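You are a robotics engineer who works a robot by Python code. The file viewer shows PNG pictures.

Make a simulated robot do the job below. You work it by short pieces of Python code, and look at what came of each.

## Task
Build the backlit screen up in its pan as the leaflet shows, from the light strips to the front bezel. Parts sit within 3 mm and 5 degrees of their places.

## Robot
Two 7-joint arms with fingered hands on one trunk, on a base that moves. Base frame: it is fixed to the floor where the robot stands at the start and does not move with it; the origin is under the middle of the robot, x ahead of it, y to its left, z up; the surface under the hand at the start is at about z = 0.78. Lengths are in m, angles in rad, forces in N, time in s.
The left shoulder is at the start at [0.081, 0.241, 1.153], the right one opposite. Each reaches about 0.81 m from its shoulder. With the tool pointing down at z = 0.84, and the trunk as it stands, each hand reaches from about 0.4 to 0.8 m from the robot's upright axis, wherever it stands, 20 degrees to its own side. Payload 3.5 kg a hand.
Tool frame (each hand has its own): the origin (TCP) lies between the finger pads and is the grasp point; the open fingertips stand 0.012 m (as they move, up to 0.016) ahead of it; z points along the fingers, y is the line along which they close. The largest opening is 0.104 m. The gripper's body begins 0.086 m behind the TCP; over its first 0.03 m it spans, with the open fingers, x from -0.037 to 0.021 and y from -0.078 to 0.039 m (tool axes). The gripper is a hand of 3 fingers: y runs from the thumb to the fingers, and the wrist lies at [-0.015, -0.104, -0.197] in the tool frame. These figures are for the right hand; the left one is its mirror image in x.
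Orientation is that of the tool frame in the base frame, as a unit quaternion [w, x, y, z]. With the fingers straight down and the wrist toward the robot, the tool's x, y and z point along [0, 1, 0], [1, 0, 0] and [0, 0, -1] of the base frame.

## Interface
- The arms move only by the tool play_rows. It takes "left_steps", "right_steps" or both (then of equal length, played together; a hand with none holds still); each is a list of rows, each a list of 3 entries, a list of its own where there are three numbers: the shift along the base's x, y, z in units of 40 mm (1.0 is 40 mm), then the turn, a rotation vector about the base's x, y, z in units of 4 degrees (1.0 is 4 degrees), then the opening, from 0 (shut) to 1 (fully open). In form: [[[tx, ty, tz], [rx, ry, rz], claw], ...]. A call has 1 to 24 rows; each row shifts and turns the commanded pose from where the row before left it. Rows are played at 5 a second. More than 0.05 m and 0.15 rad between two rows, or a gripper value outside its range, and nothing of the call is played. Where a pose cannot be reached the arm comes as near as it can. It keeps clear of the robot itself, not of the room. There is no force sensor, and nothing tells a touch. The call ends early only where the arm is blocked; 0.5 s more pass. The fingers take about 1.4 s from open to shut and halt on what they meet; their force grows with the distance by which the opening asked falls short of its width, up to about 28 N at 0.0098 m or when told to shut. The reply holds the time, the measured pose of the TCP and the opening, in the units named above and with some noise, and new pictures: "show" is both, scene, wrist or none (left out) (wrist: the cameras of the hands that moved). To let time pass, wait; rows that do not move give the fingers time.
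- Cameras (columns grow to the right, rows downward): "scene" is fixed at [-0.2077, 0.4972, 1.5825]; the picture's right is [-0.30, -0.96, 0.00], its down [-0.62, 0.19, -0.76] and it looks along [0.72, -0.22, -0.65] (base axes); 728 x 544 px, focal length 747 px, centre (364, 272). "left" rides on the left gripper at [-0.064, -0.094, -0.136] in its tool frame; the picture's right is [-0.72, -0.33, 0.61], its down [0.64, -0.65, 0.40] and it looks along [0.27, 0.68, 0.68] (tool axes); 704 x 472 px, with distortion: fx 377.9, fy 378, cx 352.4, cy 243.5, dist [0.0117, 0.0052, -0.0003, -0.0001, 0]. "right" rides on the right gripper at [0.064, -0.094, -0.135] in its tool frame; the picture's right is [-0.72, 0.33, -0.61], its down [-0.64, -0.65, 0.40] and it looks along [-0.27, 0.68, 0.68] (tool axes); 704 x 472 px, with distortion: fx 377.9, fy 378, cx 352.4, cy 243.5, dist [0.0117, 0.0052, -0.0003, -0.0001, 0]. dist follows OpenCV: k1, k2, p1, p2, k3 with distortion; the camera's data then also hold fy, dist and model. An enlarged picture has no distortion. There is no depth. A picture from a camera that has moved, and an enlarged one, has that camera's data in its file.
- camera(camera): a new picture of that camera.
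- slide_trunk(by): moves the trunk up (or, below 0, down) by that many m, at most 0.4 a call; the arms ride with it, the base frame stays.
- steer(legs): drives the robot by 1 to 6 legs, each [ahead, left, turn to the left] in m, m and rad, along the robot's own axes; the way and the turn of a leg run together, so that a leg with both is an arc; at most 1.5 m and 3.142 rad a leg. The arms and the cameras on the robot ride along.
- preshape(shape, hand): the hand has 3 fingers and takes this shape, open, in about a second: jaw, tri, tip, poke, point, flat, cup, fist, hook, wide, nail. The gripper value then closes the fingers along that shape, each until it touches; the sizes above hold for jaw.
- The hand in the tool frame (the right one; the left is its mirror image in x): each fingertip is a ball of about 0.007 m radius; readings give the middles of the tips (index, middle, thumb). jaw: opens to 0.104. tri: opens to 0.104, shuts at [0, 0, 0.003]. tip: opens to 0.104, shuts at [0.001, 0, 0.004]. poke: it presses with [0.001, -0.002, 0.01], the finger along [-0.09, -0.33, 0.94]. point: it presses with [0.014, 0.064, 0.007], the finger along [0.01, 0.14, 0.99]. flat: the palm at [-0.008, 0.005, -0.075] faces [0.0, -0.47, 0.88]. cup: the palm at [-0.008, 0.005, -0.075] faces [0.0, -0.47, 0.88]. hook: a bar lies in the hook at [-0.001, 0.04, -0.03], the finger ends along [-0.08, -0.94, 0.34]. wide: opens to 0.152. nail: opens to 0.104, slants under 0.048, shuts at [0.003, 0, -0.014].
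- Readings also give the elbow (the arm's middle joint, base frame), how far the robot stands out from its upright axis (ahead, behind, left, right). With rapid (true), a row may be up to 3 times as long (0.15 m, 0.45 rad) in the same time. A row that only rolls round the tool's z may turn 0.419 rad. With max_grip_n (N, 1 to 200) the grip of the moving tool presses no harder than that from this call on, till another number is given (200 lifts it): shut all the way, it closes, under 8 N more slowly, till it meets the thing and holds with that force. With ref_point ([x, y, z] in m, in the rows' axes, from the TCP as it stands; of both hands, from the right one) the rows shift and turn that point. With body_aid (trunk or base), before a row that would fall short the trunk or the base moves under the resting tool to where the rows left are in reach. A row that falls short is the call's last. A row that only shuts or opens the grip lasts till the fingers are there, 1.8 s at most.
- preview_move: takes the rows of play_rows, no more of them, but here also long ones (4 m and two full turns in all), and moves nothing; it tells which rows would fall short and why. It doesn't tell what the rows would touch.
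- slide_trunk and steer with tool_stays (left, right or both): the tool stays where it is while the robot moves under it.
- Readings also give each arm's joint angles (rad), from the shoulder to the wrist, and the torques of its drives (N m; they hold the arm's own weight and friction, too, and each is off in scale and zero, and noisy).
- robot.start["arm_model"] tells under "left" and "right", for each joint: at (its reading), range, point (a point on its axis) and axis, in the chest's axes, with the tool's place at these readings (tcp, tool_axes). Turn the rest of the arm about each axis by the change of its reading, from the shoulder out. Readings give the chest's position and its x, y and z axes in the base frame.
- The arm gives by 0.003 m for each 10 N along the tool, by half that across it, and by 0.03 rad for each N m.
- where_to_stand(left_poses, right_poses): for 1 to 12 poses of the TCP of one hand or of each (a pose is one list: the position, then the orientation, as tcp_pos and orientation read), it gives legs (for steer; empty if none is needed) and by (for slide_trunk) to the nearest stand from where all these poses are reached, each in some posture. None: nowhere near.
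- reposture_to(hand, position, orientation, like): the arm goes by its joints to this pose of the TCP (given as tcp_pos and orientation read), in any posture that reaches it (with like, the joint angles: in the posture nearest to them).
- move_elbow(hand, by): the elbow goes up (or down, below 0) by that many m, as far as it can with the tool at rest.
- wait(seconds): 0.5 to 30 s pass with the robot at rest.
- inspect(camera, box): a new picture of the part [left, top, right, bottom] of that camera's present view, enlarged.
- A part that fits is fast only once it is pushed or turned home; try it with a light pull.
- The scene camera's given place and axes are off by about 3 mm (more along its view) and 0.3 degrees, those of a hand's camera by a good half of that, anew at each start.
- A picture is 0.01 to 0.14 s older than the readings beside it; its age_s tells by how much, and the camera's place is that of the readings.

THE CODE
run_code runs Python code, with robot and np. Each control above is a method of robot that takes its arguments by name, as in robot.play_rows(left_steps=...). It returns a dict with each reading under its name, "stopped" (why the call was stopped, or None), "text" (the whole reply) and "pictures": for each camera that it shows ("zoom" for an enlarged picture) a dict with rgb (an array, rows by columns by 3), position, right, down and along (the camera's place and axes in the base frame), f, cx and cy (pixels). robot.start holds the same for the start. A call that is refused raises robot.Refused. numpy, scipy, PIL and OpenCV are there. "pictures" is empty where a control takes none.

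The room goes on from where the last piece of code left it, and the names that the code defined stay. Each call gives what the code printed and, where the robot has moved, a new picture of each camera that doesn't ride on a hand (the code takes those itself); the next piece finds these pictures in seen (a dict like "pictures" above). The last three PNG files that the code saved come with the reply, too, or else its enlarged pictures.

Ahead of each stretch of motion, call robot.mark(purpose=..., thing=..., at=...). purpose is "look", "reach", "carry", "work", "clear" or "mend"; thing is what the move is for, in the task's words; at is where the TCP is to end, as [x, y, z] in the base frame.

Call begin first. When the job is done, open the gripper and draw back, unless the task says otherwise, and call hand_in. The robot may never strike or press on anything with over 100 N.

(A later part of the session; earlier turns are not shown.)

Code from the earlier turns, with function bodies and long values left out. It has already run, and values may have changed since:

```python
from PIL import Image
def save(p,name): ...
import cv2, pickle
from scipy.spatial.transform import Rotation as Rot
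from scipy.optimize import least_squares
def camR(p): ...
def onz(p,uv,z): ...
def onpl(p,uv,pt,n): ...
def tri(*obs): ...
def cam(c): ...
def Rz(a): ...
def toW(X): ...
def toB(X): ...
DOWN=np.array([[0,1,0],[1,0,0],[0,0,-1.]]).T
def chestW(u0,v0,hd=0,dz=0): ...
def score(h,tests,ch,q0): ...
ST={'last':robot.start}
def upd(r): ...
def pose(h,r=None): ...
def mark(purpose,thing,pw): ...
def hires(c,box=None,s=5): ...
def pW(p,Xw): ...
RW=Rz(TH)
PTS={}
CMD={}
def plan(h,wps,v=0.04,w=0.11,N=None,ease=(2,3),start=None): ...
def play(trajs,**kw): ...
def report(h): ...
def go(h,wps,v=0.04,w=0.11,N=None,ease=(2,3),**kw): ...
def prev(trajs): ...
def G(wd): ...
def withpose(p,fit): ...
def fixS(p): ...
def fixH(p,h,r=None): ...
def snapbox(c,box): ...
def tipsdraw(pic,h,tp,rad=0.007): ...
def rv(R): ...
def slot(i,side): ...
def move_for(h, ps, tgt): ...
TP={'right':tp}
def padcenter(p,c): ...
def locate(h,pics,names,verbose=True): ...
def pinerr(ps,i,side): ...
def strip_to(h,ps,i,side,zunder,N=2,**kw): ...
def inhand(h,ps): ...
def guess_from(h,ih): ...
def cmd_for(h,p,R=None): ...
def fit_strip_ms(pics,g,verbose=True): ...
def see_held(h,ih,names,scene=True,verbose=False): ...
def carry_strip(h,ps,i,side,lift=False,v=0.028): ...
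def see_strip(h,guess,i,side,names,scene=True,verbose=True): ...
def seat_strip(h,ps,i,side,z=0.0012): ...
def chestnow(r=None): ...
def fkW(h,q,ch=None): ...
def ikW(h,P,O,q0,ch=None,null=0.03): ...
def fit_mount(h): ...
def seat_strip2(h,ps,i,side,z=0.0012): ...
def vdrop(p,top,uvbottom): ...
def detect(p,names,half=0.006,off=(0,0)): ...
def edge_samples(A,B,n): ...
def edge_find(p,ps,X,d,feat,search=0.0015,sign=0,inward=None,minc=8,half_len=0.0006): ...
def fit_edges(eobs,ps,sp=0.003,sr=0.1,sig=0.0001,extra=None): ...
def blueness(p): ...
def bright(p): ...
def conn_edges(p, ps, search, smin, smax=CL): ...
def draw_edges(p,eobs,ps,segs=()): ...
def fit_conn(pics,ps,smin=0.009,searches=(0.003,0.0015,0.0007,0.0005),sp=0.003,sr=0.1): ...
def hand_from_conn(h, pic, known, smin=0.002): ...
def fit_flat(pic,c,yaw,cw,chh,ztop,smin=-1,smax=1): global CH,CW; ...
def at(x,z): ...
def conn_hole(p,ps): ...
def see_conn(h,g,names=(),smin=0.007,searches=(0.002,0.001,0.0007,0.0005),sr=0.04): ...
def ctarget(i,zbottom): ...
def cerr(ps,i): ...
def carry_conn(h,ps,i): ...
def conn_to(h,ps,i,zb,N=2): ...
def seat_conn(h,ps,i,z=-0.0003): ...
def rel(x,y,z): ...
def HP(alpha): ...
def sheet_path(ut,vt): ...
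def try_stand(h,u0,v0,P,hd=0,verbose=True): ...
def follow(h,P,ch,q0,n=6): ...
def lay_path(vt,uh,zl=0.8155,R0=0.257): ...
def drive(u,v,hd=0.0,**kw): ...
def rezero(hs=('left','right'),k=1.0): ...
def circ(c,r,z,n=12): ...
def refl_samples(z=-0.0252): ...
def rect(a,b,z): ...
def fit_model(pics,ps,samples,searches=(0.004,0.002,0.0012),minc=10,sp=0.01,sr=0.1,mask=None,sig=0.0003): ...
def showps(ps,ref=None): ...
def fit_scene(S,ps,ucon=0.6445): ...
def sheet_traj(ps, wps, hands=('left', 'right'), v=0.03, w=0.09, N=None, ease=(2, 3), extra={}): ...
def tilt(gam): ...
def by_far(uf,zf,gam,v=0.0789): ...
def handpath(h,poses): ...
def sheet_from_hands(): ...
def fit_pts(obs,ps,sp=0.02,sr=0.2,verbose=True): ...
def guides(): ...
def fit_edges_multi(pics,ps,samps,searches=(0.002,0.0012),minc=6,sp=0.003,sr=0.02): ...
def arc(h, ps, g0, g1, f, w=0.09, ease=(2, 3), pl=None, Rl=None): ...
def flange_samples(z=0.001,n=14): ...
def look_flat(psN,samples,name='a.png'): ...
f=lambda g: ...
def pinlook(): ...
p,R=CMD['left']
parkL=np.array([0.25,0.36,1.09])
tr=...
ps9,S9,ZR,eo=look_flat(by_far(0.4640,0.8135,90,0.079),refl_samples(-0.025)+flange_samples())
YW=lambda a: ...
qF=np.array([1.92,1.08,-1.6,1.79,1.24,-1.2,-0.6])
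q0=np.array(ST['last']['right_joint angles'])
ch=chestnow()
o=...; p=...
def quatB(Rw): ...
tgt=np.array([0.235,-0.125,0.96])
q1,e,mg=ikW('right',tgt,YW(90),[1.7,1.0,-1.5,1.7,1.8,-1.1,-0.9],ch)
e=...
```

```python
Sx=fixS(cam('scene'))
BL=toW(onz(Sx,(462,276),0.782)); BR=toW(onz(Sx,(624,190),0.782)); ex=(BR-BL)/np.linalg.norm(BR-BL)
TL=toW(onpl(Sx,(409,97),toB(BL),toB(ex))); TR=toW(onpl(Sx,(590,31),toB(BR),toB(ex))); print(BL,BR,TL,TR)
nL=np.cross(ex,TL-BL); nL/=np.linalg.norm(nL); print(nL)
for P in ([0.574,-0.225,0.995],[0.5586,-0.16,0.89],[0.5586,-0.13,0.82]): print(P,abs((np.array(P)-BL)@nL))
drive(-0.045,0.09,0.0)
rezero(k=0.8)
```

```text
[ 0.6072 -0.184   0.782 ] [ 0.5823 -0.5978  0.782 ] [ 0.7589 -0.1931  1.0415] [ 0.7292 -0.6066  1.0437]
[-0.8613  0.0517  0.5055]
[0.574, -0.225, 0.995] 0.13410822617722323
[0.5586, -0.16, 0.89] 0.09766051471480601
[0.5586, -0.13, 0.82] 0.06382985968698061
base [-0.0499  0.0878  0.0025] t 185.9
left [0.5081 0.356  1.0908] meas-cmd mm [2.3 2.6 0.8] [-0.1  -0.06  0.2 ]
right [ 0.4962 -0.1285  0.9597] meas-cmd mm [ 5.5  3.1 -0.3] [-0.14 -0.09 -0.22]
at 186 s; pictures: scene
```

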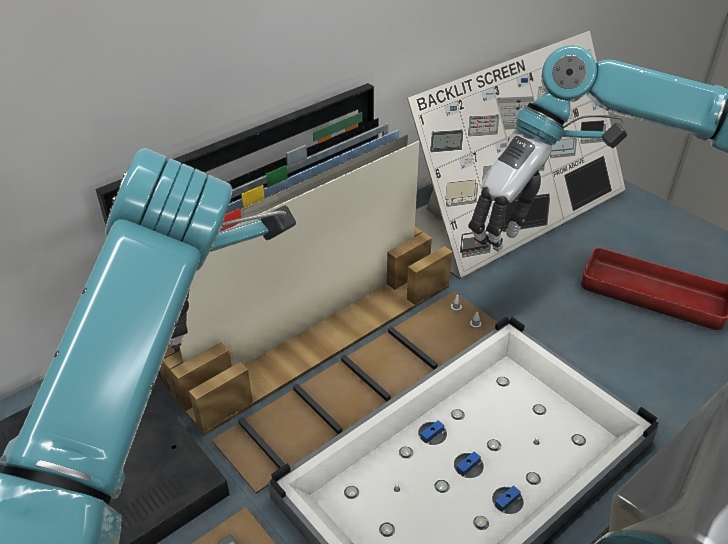

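```python
CN=np.array([0.5141,-0.1172,0.7847]); CF=np.array([0.5586,-0.1207,0.7847])
R90=YW(90); offC=np.array([-0.0025,0.0015,0])
tcp=CN+[0,0,0.0128]-R90@offC; print(tcp)
go('right',[(tcp+[0,0,0.06],R90,G(0.022),0.02),(tcp+[0,0,0.028],R90,G(0.022))],v=0.03)
pr=fixH(cam('right'),'right'); save(pr,'r.png')
c=pW(pr,CN+[0,0,0.01]); print(c)
ZR=fixH(hires('right',[int(c[0])-60,int(c[1])-110,int(c[0])+110,int(c[1])+40],6),'right')
def cone_model():
    S=[]
    for r,z in ((0.008,0.0),(0.008,0.0012),(0.0055,0.011)):
        a=np.linspace(0,2*np.pi,25); P=np.stack([r*np.cos(a),r*np.sin(a),np.full(25,z)],1); S+=list(zip(P[:-1],P[1:]))
    S.append(((0,0,0.011),(0,0,0.0245))); return S
I=ZR['rgb']
for C_ in (CN,CF): I=draw_edges(dict(ZR,rgb=I),[],(C_,np.eye(3)),cone_model())
TP['right']=pose('right'); Image.fromarray(tipsdraw(dict(ZR,rgb=I),'right',TP['right'])).save('a.png')
SC=fixS(snapbox('scene',[435,260,535,335])); I=SC['rgb']
for C_ in (CN,CF): I=draw_edges(dict(SC,rgb=I),[],(C_,np.eye(3)),cone_model())
Image.fromarray(tipsdraw(dict(SC,rgb=I),'right',TP['right'])).save('b.png')
```

```text
[ 0.5116 -0.1187  0.7975]
right t=188.6 pos [ 0.5118 -0.1179  0.8244] err mm [ 0.2  0.8 -1.1] deg [-0.14 -0.09 -0.22] w 0.02 q [ 1.35  0.7  -1.34  1.18  1.92 -1.18 -1.27]
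[306.1637 336.5982]
at 189 s; pictures: scene, r.png, a.png, b.png
```

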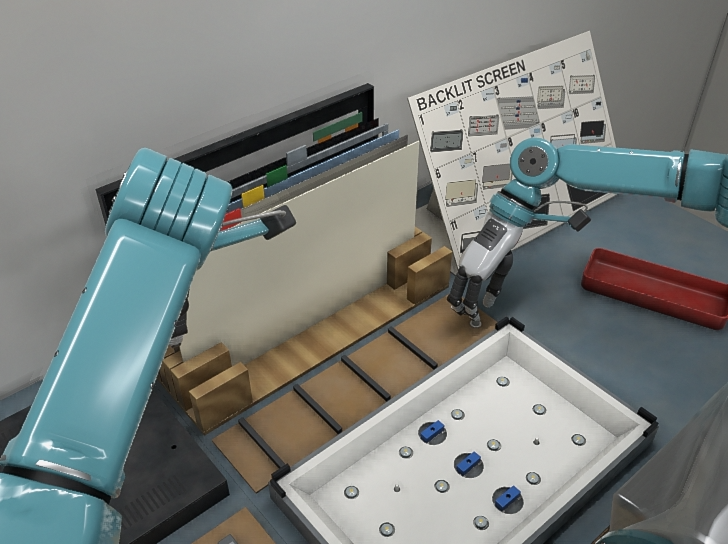

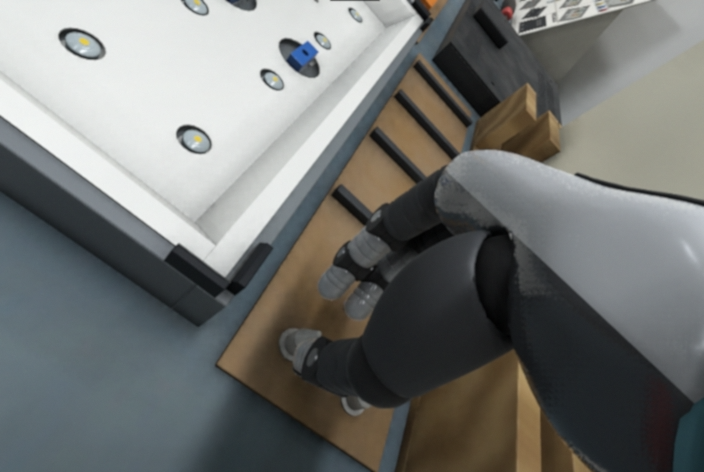

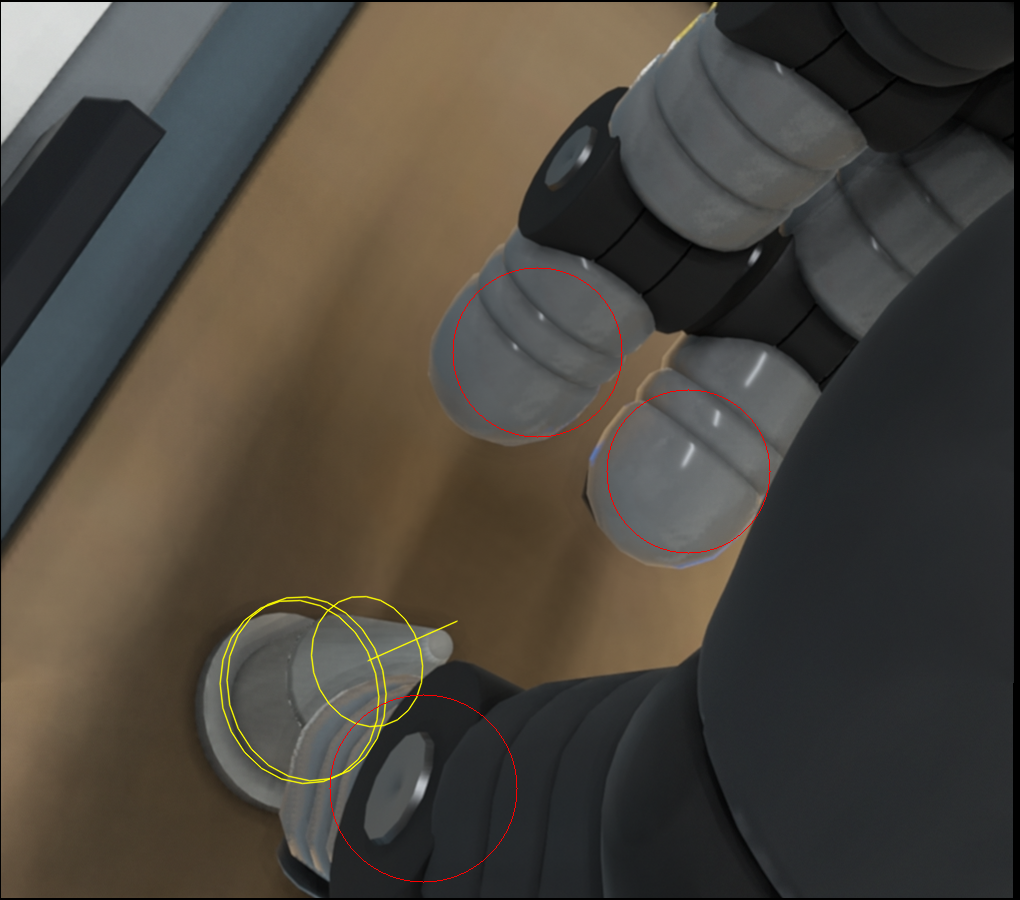

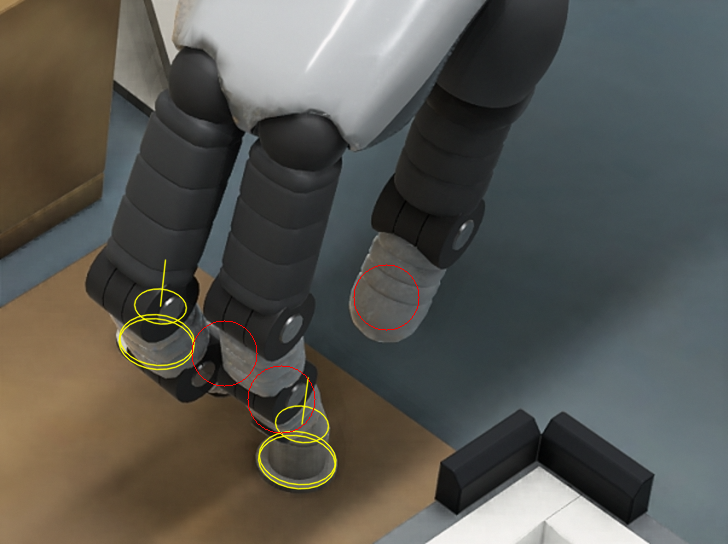

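```python
ZA=hires('right',[50,0,380,170],4)
names=['lR0o','lR1o','lR2o','lR1','lR2','lL2','lL2o']
tp,pics=locate('right',[ZA],names)
cf=(pics[0]['position'],np.array([pics[0]['right'],pics[0]['down'],pics[0]['along']]))
ZR2=withpose(ZR,cf); I=ZR['rgb']
I=draw_edges(dict(ZR2,rgb=I),[],(CN,np.eye(3)),cone_model()); Image.fromarray(tipsdraw(dict(ZR2,rgb=I),'right',TP['right'])).save('a.png')
X,res=tri((ZR2,(439,645)),(S9,(742,96))); print('tip',toW(X),res)
```

```text
pnp {'lR1o': 0.05, 'lR2o': 0.03, 'lR1': 0.03, 'lR2': 0.04, 'lL2': 0.02, 'lL2o': 0.03} 
  tcp [ 0.512  -0.1154  0.8249] vs reading mm [0.17 2.47 0.53] vs cmd mm [ 0.38  3.28 -0.57] rot vs cmd deg [-0.08 -0.1  -0.14]
tip [ 0.5139 -0.1172  0.8093] [0. 0.]
at 189 s; pictures: a.png
```

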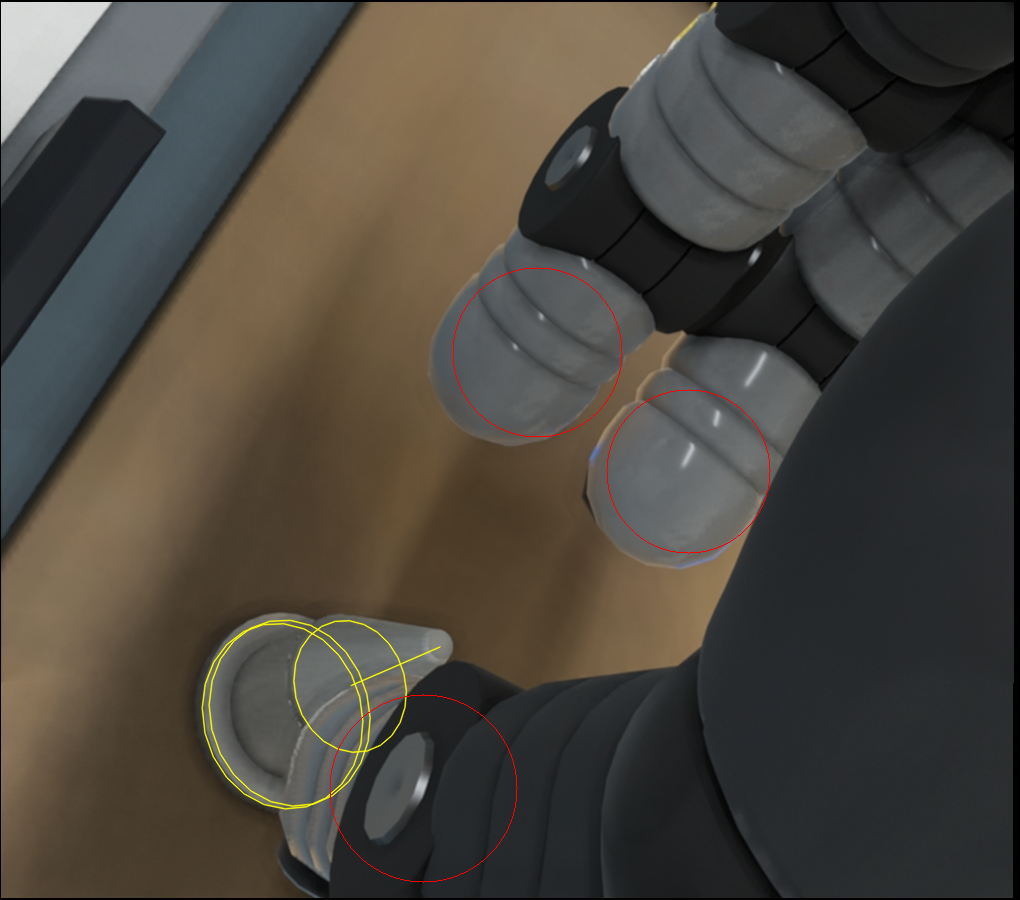

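```python
def rebase(h): CMD[h]=(TP[h][0].copy(),TP[h][1].copy())
rebase('right')
go('right',[(tcp+[0,0,0.012],R90,G(0.021),0.004),(tcp+[0,0,0.0002],R90,G(0.019))],v=0.012,ease=(1,2))
play({'right':[(CMD['right'][0],R90,0.0)]},max_grip_n=6)
print(ST['last']['right_fingertips'])
ZR=fixH(snapbox('right',[280,270,400,380]),'right'); save(ZR,'a.png')
SC=fixS(snapbox('scene',[445,285,515,338])); save(SC,'b.png')
```

```text
right t=189.9 pos [ 0.5107 -0.1219  0.7976] err mm [-0.9 -3.2 -0.1] deg [-0.11  0.02  0.26] w 0.0179 q [ 1.31  0.67 -1.33  1.12  1.92 -1.17 -1.33]
right t=191.0 pos [ 0.5109 -0.1216  0.7976] err mm [-0.7 -2.9 -0.1] deg [-0.11  0.02  0.26] w 0.0029 q [ 1.31  0.67 -1.33  1.12  1.92 -1.17 -1.33]
[[0.0057, 0.0075, 0.0043], [-0.0117, 0.0113, 0.003], [0.0011, -0.0084, 0.0025]]
at 191 s; pictures: scene, a.png, b.png
```

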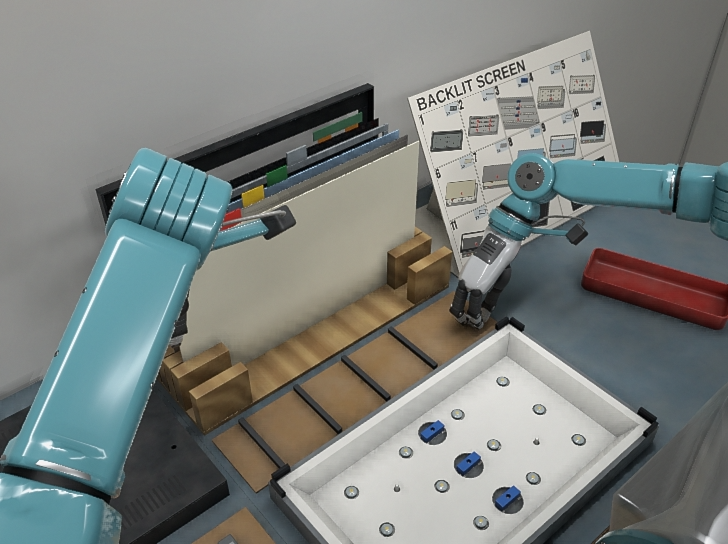

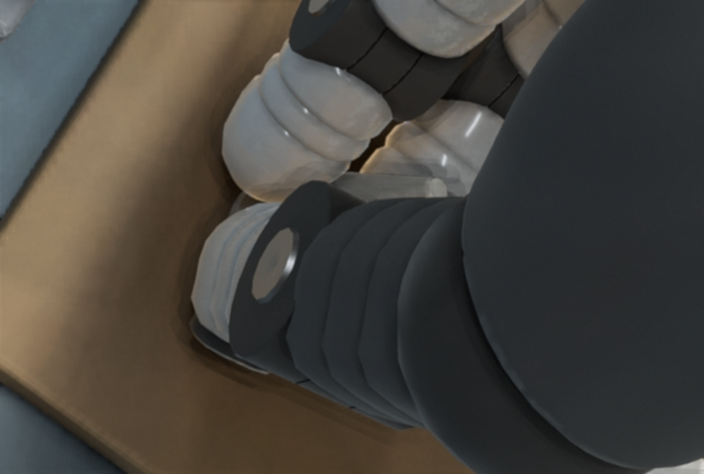

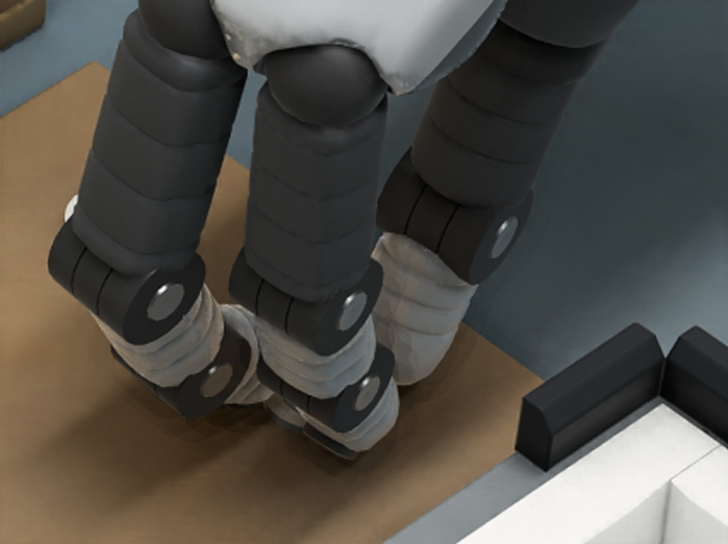

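```python
ZA=hires('right',[50,0,380,170],4)
tp,pics=locate('right',[ZA],names); cf=(pics[0]['position'],np.array([pics[0]['right'],pics[0]['down'],pics[0]['along']]))
ZR2=withpose(ZR,cf); tipW=toW(onz(ZR2,(437,188),0.8093)); print('tip',tipW)
cone_l=tp[1].T@(np.array([tipW[0],tipW[1],0.7847])-tp[0]); print('flange centre in tool',cone_l)
I=draw_edges(ZR2,[],(np.array([tipW[0],tipW[1],0.7847]),np.eye(3)),cone_model()); I2=draw_edges(SC,[],(np.array([tipW[0],tipW[1],0.7847]),np.eye(3)),cone_model())
Image.fromarray(np.hstack([I,I2[:I.shape[0]]])).save('a.png')
```

```text
pnp {'lR2o': 0.04, 'lR2': 0.01, 'lL2': 0.02} 
  tcp [ 0.5118 -0.1185  0.7983] vs reading mm [0.9  3.1  0.68] vs cmd mm [0.18 0.17 0.58] rot vs cmd deg [-0.12  0.05  0.28]
tip [ 0.5157 -0.116   0.8093]
flange centre in tool [-0.004   0.0025  0.0136]
at 191 s; pictures: a.png
```

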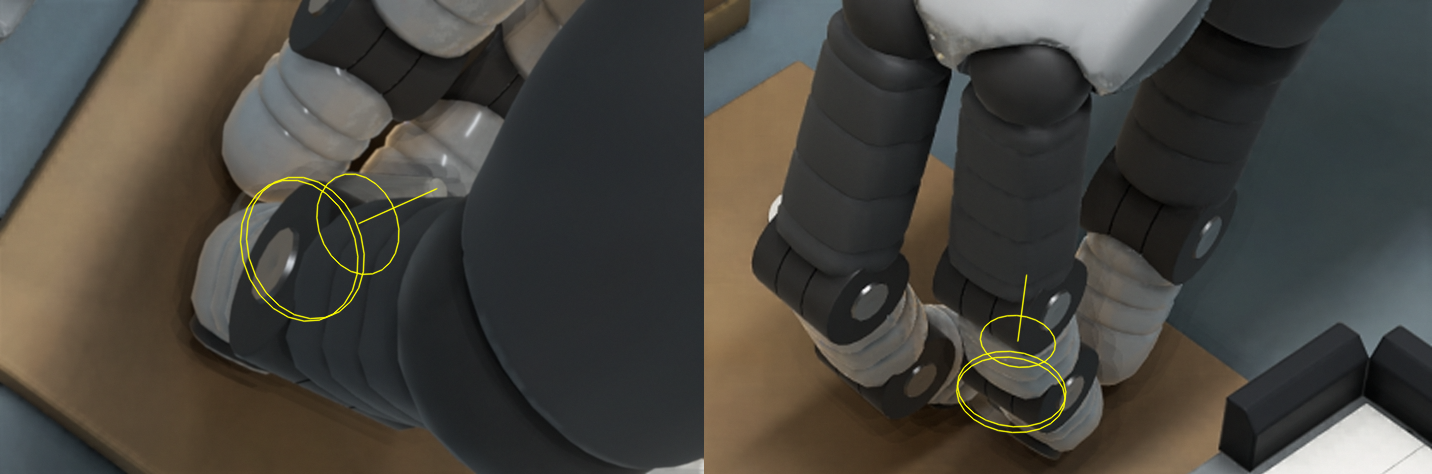

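```python
K0=np.array([0.3757,0.1708,0.7968]); K1=np.array([0.3104,-0.013,0.7968])
R45=YW(48); cone_l=np.array([-0.0038,0.0028,0.0136])
hov=K0+[0,0,0.005]-R45@cone_l
mark('carry','cone',hov-[0,0,0.012])
p0=CMD['right'][0]
tr=plan('right',[(p0+[0,0,0.015],R90,0.0,0.005),(p0+[-0.005,0.005,0.07],R90,0.0,0.035),(hov+[0.01,-0.02,0.045],R45,0.0,0.03),(hov,R45,0.0)],v=0.032,ease=(3,4))
o=prev({'right':tr}); print(len(tr))
def cone_look(K,cone_l):
    ZA=hires('right',[0,0,440,472],2.2) 
    allL=[n for n in PTS if n[0]=='l' and n[1] in 'LR']
    tp,pics=locate('right',[ZA],allL); cf=(pics[0]['position'],np.array([pics[0]['right'],pics[0]['down'],pics[0]['along']]))
    ZR=withpose(snapbox('right',[275,280,395,360]),cf); Sx=fixS(cam('scene')); c=pW(Sx,K+[0,0,0.012]); SC=fixS(snapbox('scene',[c[0]-32,c[1]-24,c[0]+32,c[1]+24]))
    cps=(tp[0]+tp[1]@cone_l,tp[1]@DOWN.T); print('flange',cps[0],'rel pin mm',np.round((cps[0]-K)*1e3,2))
    out=[]
    for X in (ZR,SC):
        I=draw_edges(X,[],cps,cone_model()); uv=pW(X,K); cv2.drawMarker(I,(int(uv[0]),int(uv[1])),(0,255,0),cv2.MARKER_CROSS,13,1); out.append(np.vstack([np.array(X['rgb'])[:468,:700],I[:468,:700]]))
    Image.fromarray(np.hstack(out)).save('a.png'); return ZR,SC,cps
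if 'every row' in o['text']:
    play({'right':tr}); print(ST['last']['right_fingertips'])
    ZR,SC,cps=cone_look(K0,cone_l)
```

```text
every row is in reach
right fingertips at the last pose, as now bent (base frame): [[0.272, 0.309, 0.812], [0.29, 0.307, 0.812], [0.271, 0.293, 0.813]]
16
right t=194.7 pos [0.3712 0.1699 0.8167] err mm [ 0.2 -1.4  1.3] deg [ 0.13 -0.22  0.18] w 0.0024 q [ 1.3   0.26 -1.59  1.9   0.62 -1.14  0.9 ]
[[0.0055, 0.0055, 0.0036], [-0.0117, 0.0113, 0.003], [0.0003, -0.0081, 0.0027]]
pnp {'lL1': 0.05, 'lL1o': 0.08, 'lL2': 0.03, 'lL2o': 0.05} 
  tcp [0.372  0.1706 0.8169] vs reading mm [0.75 0.71 0.2 ] vs cmd mm [ 0.95 -0.67  1.5 ] rot vs cmd deg [ 0.09 -0.24  0.28]
flange [0.3767 0.1702 0.8033] rel pin mm [ 1.01 -0.63  6.52]
at 195 s; pictures: scene, a.png
```

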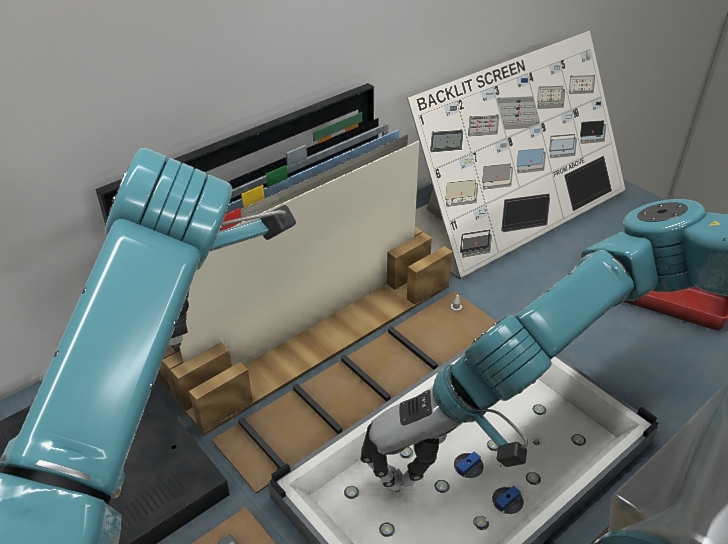

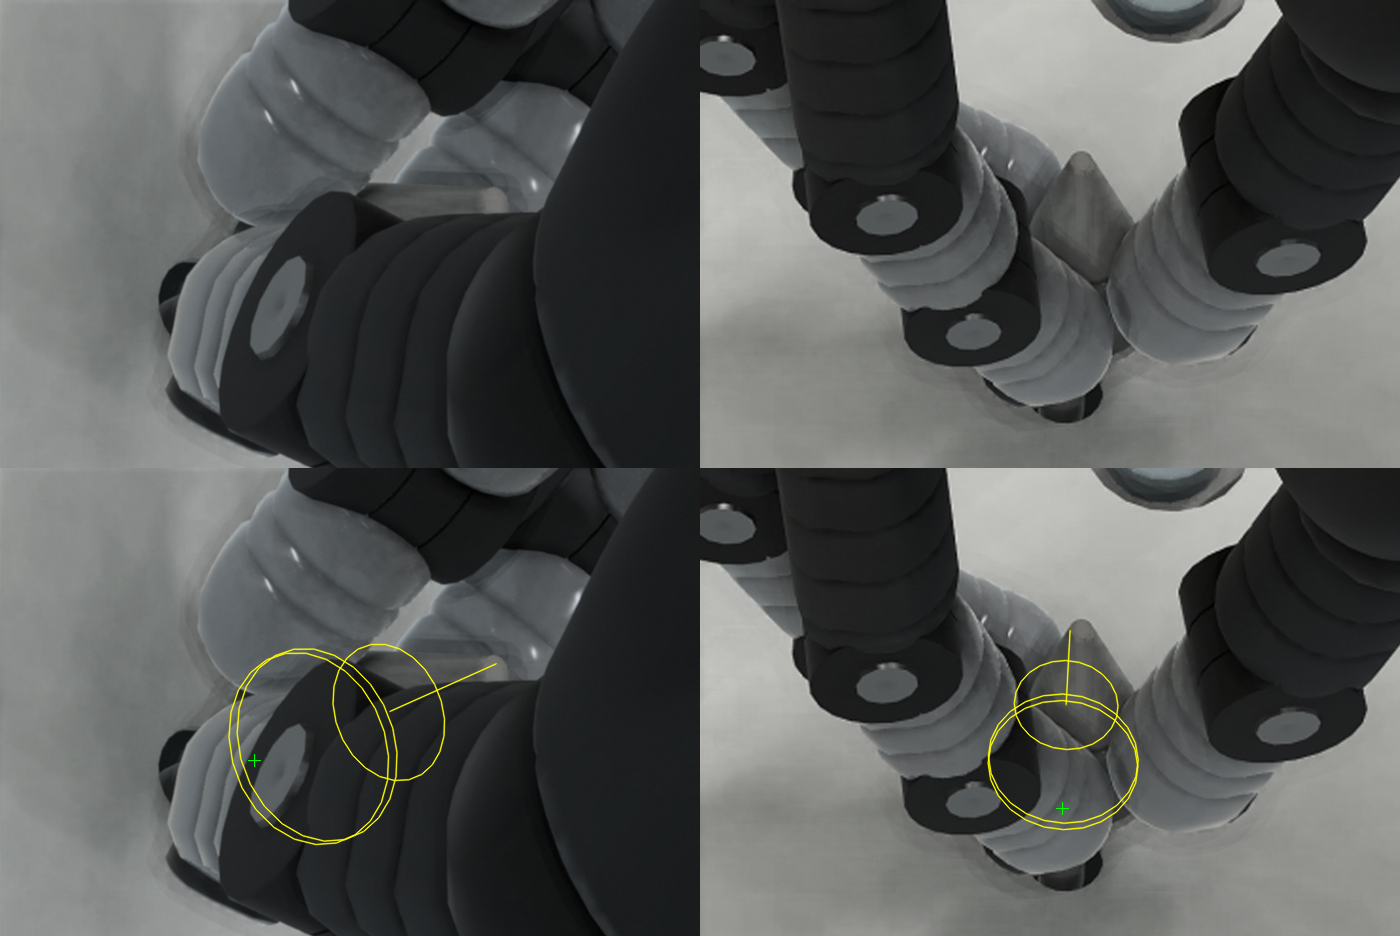

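```python
def enh(I,box,s=3,lo=None,hi=None):
    J=np.array(I)[box[1]:box[3],box[0]:box[2]].astype(np.float32); lo=np.percentile(J,1) if lo is None else lo; hi=np.percentile(J,99) if hi is None else hi
    J=np.clip((J-lo)/(hi-lo),0,1)*255; return cv2.resize(J.astype(np.uint8),None,fx=s,fy=s,interpolation=cv2.INTER_CUBIC)
Image.fromarray(enh(ZR['rgb'],(140,140,540,340),3)).save('a.png'); Image.fromarray(enh(SC['rgb'],(260,130,500,440),3)).save('b.png')
X,res=tri((ZR,(493,199)),(SC,(381,160))); print(toW(X),res*1e3,(toW(X)-K0)*1e3)
```

```text
[0.3754 0.1696 0.8288] [0.0824 0.0824] [-0.2867 -1.1648 32.0152]
at 195 s; pictures: a.png, b.png
```

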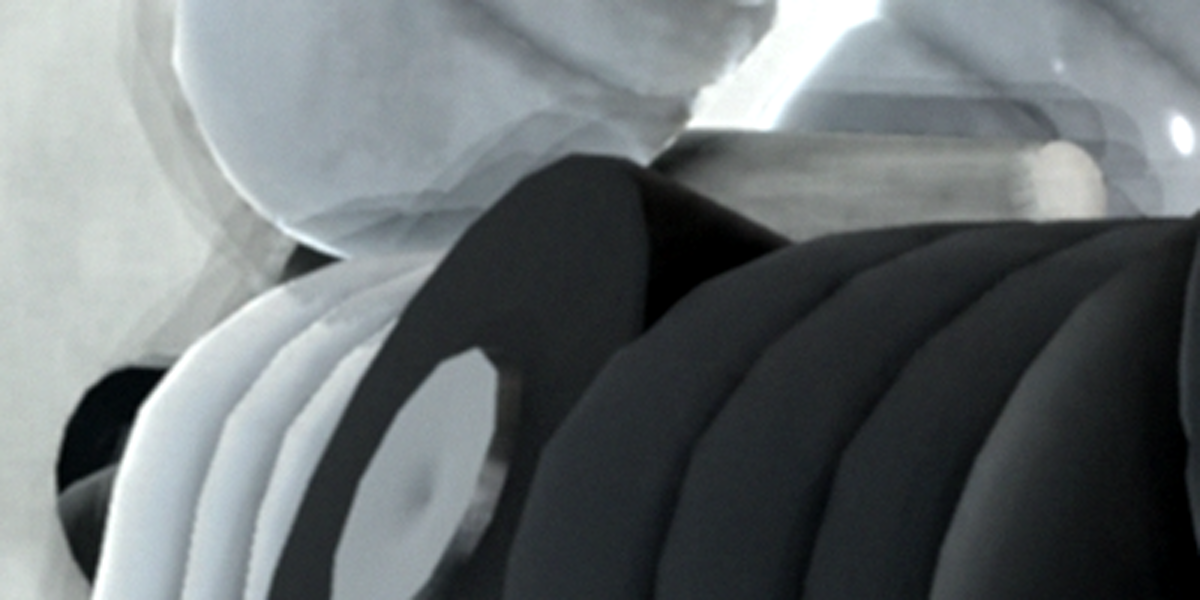

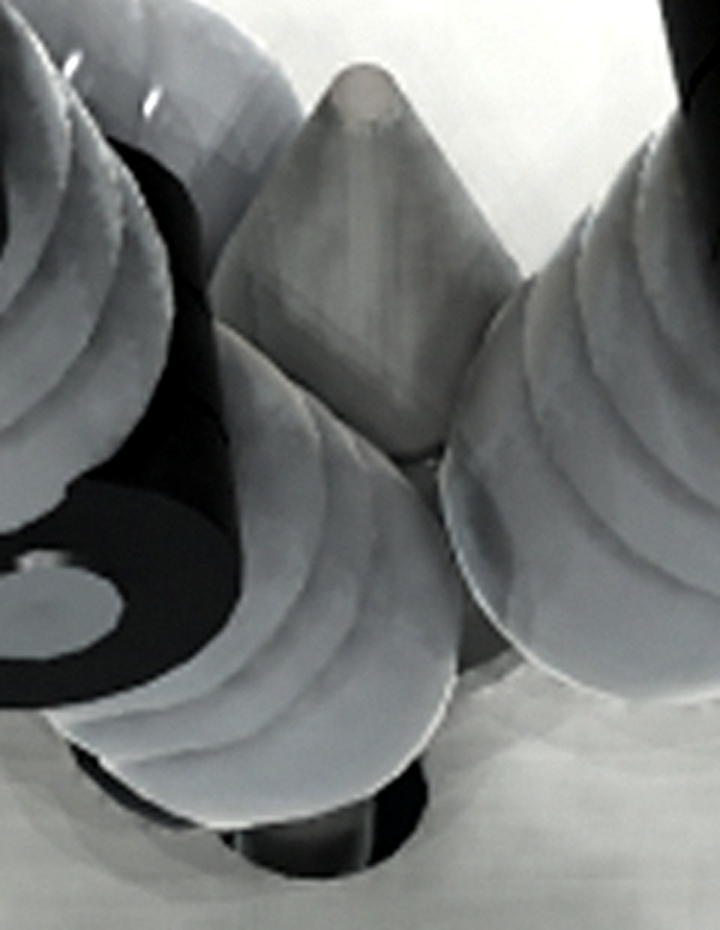

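```python
def cone_fit(tips,circs,c0,sil=[]):
    a=np.linspace(0,2*np.pi,240)
    def P(x): return c0+x[:3],Rot.from_rotvec([x[3],x[4],0]).as_matrix()
    def rs(x):
        t,R=P(x); out=[]
        for p,uv in tips:
            Xw=t+R@np.array([0,0,0.0243]); k=p['f']/(camR(p)[2]@(toB(Xw)-p['position'])); out+=list((pW(p,Xw)-uv)/k)
        for p,uv,r,z in circs:
            Xw=t+np.stack([r*np.cos(a),r*np.sin(a),np.full(len(a),z)],1)@R.T; k=p['f']/(camR(p)[2]@(toB(t)-p['position']))
            out.append(-cv2.pointPolygonTest(pW(p,Xw).astype(np.float32).reshape(-1,1,2),(float(uv[0]),float(uv[1])),True)/k)
        for p,uv in sil:
            Xw=t+np.vstack([np.stack([r*np.cos(a),r*np.sin(a),np.full(len(a),z)],1) for r,z in ((0.0058,0.0105),(0.0013,0.0243),(0.0058,0.001))])@R.T; k=p['f']/(camR(p)[2]@(toB(t)-p['position']))
            out.append(-cv2.pointPolygonTest(cv2.convexHull(pW(p,Xw).astype(np.float32)),(float(uv[0]),float(uv[1])),True)/k)
        return np.array(out)
    s=least_squares(lambda x:np.r_[rs(x*1e-3*np.array([1,1,1,40,40]))/0.0002,x[:3]/5,x[3:]/4],np.zeros(5),diff_step=None,jac='3-point',method='trf') if False else None
    from scipy.optimize import minimize
    sc=1e-3*np.array([1,1,1,40,40]); f=lambda x:np.sum(np.r_[rs(x*sc)/0.0002,x[:3]/5,x[3:]/4]**2)
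    s=minimize(f,np.zeros(5),method='Powell',options=dict(xtol=1e-3,ftol=1e-6)); x=s.x*sc
    print('res mm',np.round(rs(x)*1e3,2),'tilt deg',np.round(np.degrees(x[3:]),1)); return P(x)
cp=cone_fit([(ZR,(493,199)),(SC,(381,160))],[(SC,(396.7,282.7),0.0058,0.0105),(SC,(423.3,352.7),0.0082,0.0003),(ZR,(236.7,225),0.0082,0.0003)],cps[0],[(SC,(331,226.7)),(SC,(433.3,221.7)),(ZR,(370,183))])
print('flange rel pin mm',(cp[0]-K0)*1e3,'in tool',TP['right'][1].T@(cp[0]-TP['right'][0]))
Image.fromarray(np.hstack([draw_edges(X,[],cp,cone_model())[:468,:700] for X in (ZR,SC)])).save('a.png')
```

```text
res mm [ 0.07  0.02 -0.01  0.09 -0.07  0.14 -0.15 -0.1  -0.13  0.07] tilt deg [-2.   1.8]
flange rel pin mm [-1.0018 -2.0113  7.6966] in tool [-0.0032  0.0004  0.0124]
at 195 s; pictures: a.png
```

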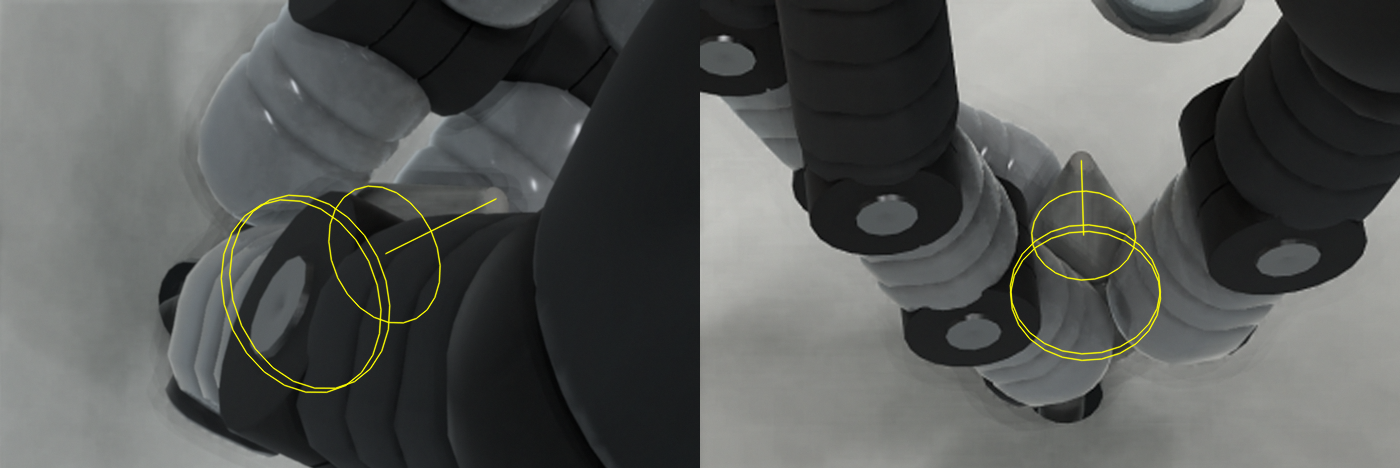

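```python
tgt=(K0+[-0.0001,-0.0002,0.002],np.eye(3))
p,R=move_for('right',cp,tgt)
coneL=inhand('right',cp)
go('right',[(p,R,0.0)],v=0.003,w=0.03,ease=(1,1))
def cone_look2(K):
    ZA=hires('right',[0,0,440,472],2.2) 
    allL=[n for n in PTS if n[0]=='l' and n[1] in 'LR']
    tp,pics=locate('right',[ZA],allL); cf=(pics[0]['position'],np.array([pics[0]['right'],pics[0]['down'],pics[0]['along']]))
    ZR=withpose(snapbox('right',[275,280,395,360]),cf); Sx=fixS(cam('scene')); c=pW(Sx,K+[0,0,0.012]); SC=fixS(snapbox('scene',[c[0]-32,c[1]-24,c[0]+32,c[1]+24]))
    cps=(tp[0]+tp[1]@coneL[0],tp[1]@coneL[1]); print('flange',cps[0],'rel pin mm',np.round((cps[0]-K)*1e3,2),'axis',np.round(cps[1][:,2],3),'tip px',pW(ZR,cps[0]+cps[1][:,2]*0.0243),pW(SC,cps[0]+cps[1][:,2]*0.0243))
    out=[]
    for X in (ZR,SC):
        I=draw_edges(X,[],cps,cone_model()); uv=pW(X,K); cv2.drawMarker(I,(int(uv[0]),int(uv[1])),(0,255,0),cv2.MARKER_CROSS,13,1); out.append(np.vstack([np.array(X['rgb'])[:468,:700],I[:468,:700]]))
    Image.fromarray(np.hstack(out)).save('a.png'); return ZR,SC,cps
ZR,SC,cps=cone_look2(K0)
```

```text
right t=195.7 pos [0.3696 0.1695 0.81  ] err mm [-1.9 -3.2  0.3] deg [ 0.06 -0.11  0.28] w 0.0024 q [ 1.26  0.28 -1.6   1.92  0.55 -1.11  0.92]
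pnp {'lL1': 0.02, 'lL1o': 0.03, 'lL2': 0.02} 
  tcp [0.3708 0.1712 0.8108] vs reading mm [1.17 1.76 0.75] vs cmd mm [-0.74 -1.41  1.09] rot vs cmd deg [ 0.09 -0.11  0.26]
flange [0.3739 0.1699 0.7984] rel pin mm [-1.82 -0.94  1.57] axis [ 0.002 -0.     1.   ] tip px [494.0009 199.2885] [387.3868 205.4464]
at 196 s; pictures: scene, a.png
```

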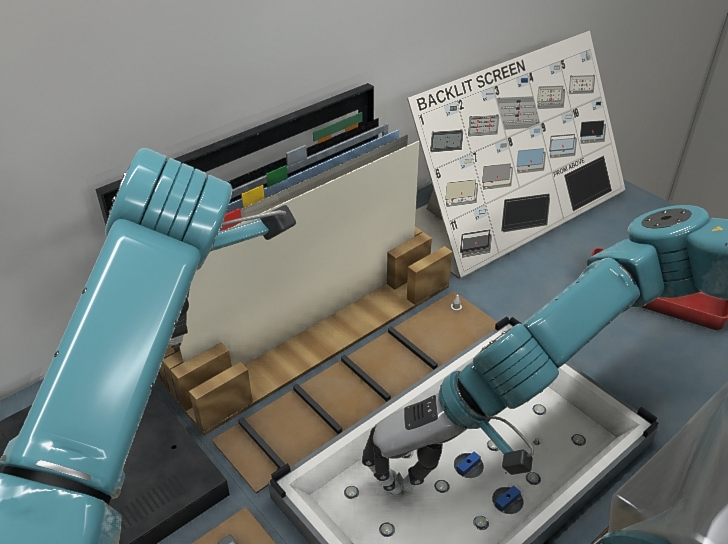

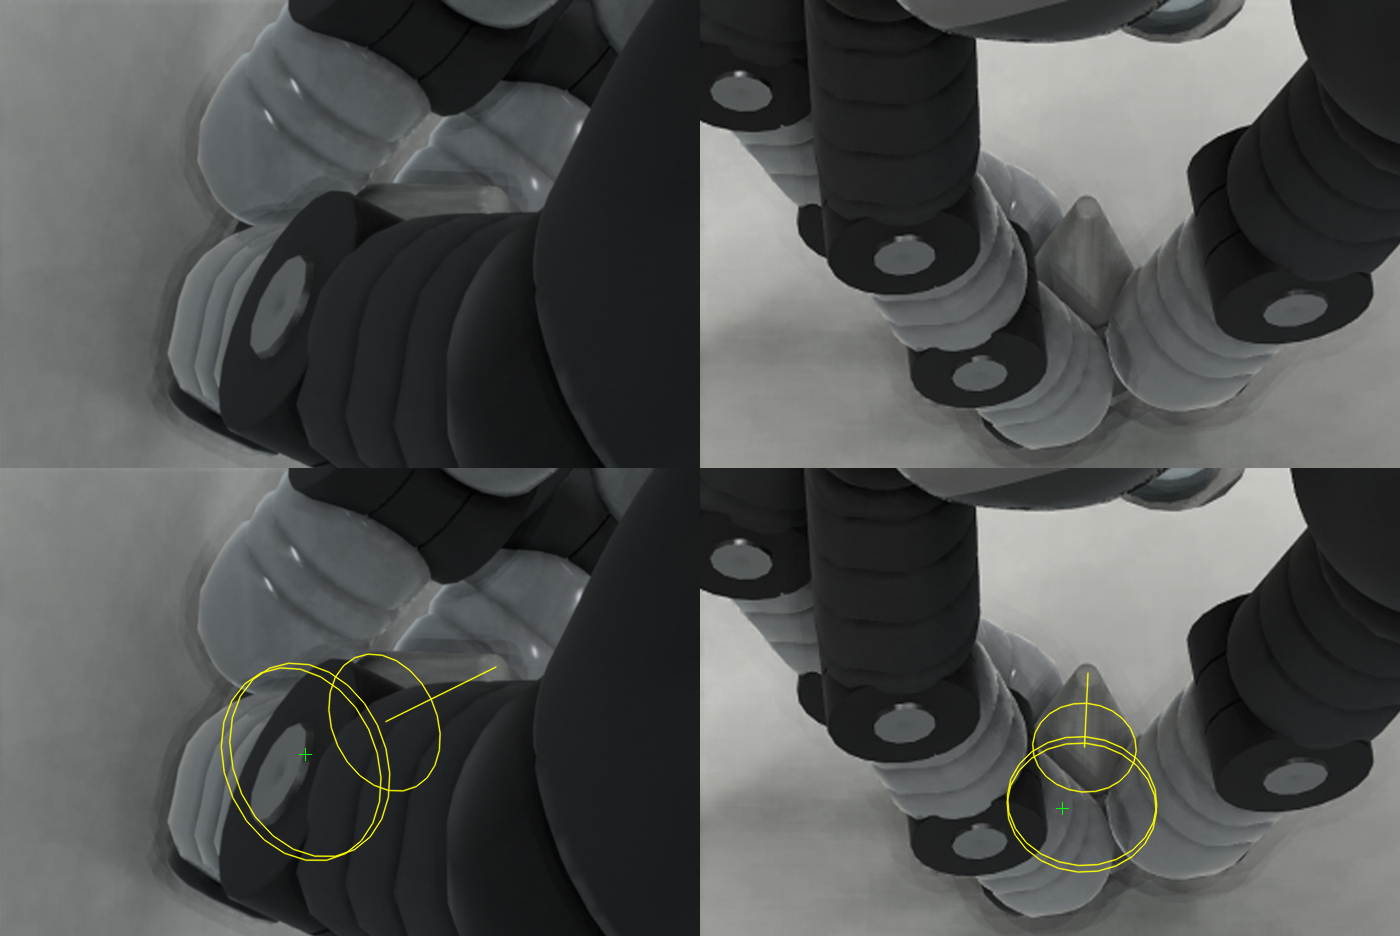

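```python
p,R=CMD['right']
play({'right':[(p+[0.0013,0.0007,-0.0005],R,0.0),(p+[0.0015,0.0008,-0.002],R,0.0)]})
ZR,SC,cps=cone_look2(K0)
```

```text
right t=196.4 pos [0.3722 0.1709 0.808 ] err mm [-0.9 -2.6  0.3] deg [ 0.12 -0.01  0.28] w 0.0024 q [ 1.26  0.28 -1.6   1.9   0.54 -1.1   0.92]
pnp {'lL1': 0.06, 'lL1o': 0.01, 'lL2': 0.08} 
  tcp [0.372  0.1727 0.8085] vs reading mm [-0.13  1.79  0.53] vs cmd mm [-0.99 -0.77  0.86] rot vs cmd deg [ 0.11 -0.07  0.28]
flange [0.3751 0.1713 0.7961] rel pin mm [-0.58  0.51 -0.65] axis [ 0.003 -0.     1.   ] tip px [494.0009 199.2885] [368.5806 217.5569]
at 196 s; pictures: scene, a.png
```

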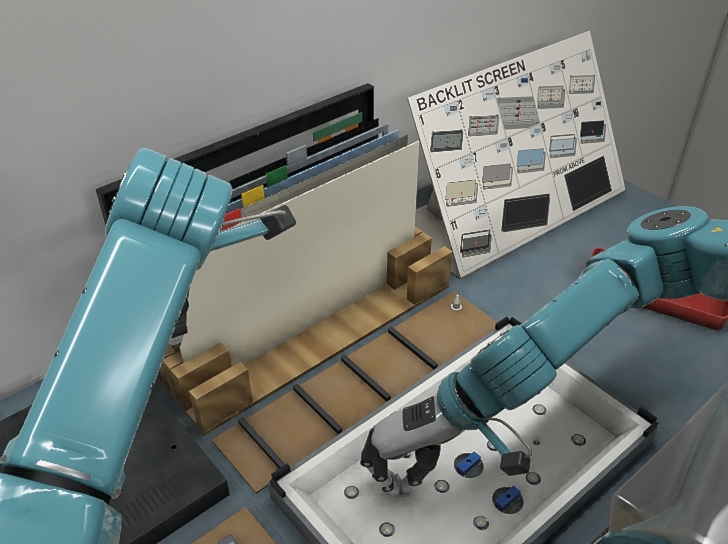

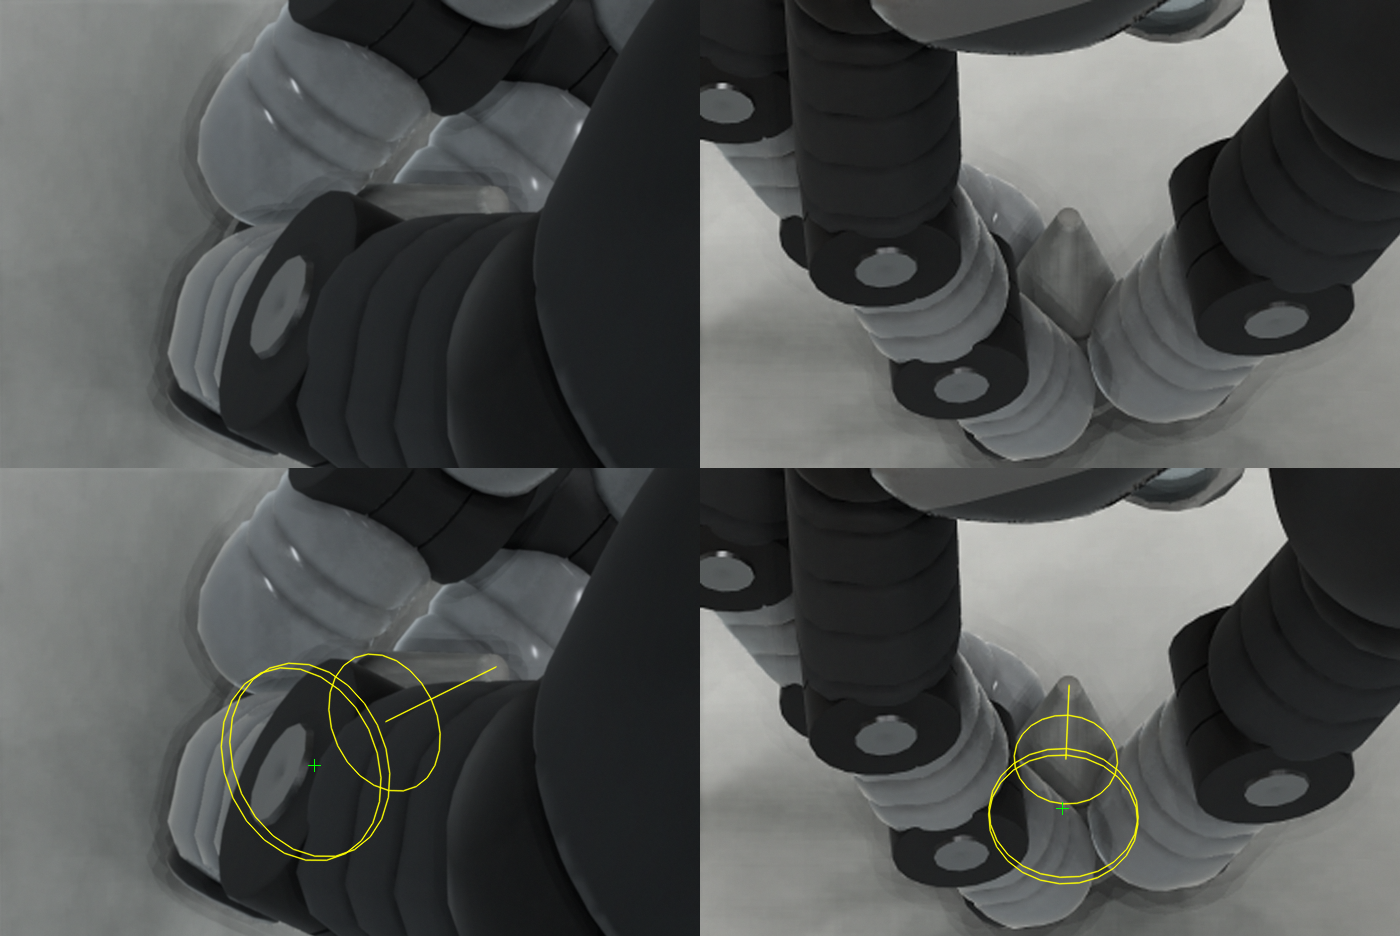

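```python
p,R=CMD['right']
play({'right':[(p+[0.0003,-0.0003,-0.002],R,0.0),(p+[0.0004,-0.0004,-0.0045],R,0.0),(p+[0.0004,-0.0004,-0.0064],R,0.0),(p+[0.0004,-0.0004,-0.0072],R,0.0)]})
print(ST['last']['right_fingertips'],ST['last']['right_joint torques'])
ZR,SC,cps=cone_look2(K0)
```

```text
right t=197.7 pos [0.3723 0.1701 0.8011] err mm [-1.2 -3.   0.6] deg [ 0.19 -0.33  0.16] w 0.0027 q [ 1.24  0.28 -1.6   1.9   0.53 -1.09  0.92]
[[0.0065, 0.0061, 0.0042], [-0.0105, 0.0114, 0.0045], [0.0003, -0.0081, 0.0027]] [10.18, -0.34, 4.79, 2.02, -0.23, 0.1, -0.03]
pnp {'lL1': 0.08, 'lL1o': 0.06, 'lL2': 0.05} 
  tcp [0.3723 0.1717 0.8029] vs reading mm [-0.01  1.59  1.83] vs cmd mm [-1.17 -1.37  2.47] rot vs cmd deg [ 0.19 -0.28  0.27]
flange [0.3754 0.1703 0.7906] rel pin mm [-0.32 -0.48 -6.24] axis [-0.001 -0.002  1.   ] tip px [494.0009 199.2885] [373.1869 242.0026]
at 198 s; pictures: scene, a.png
```

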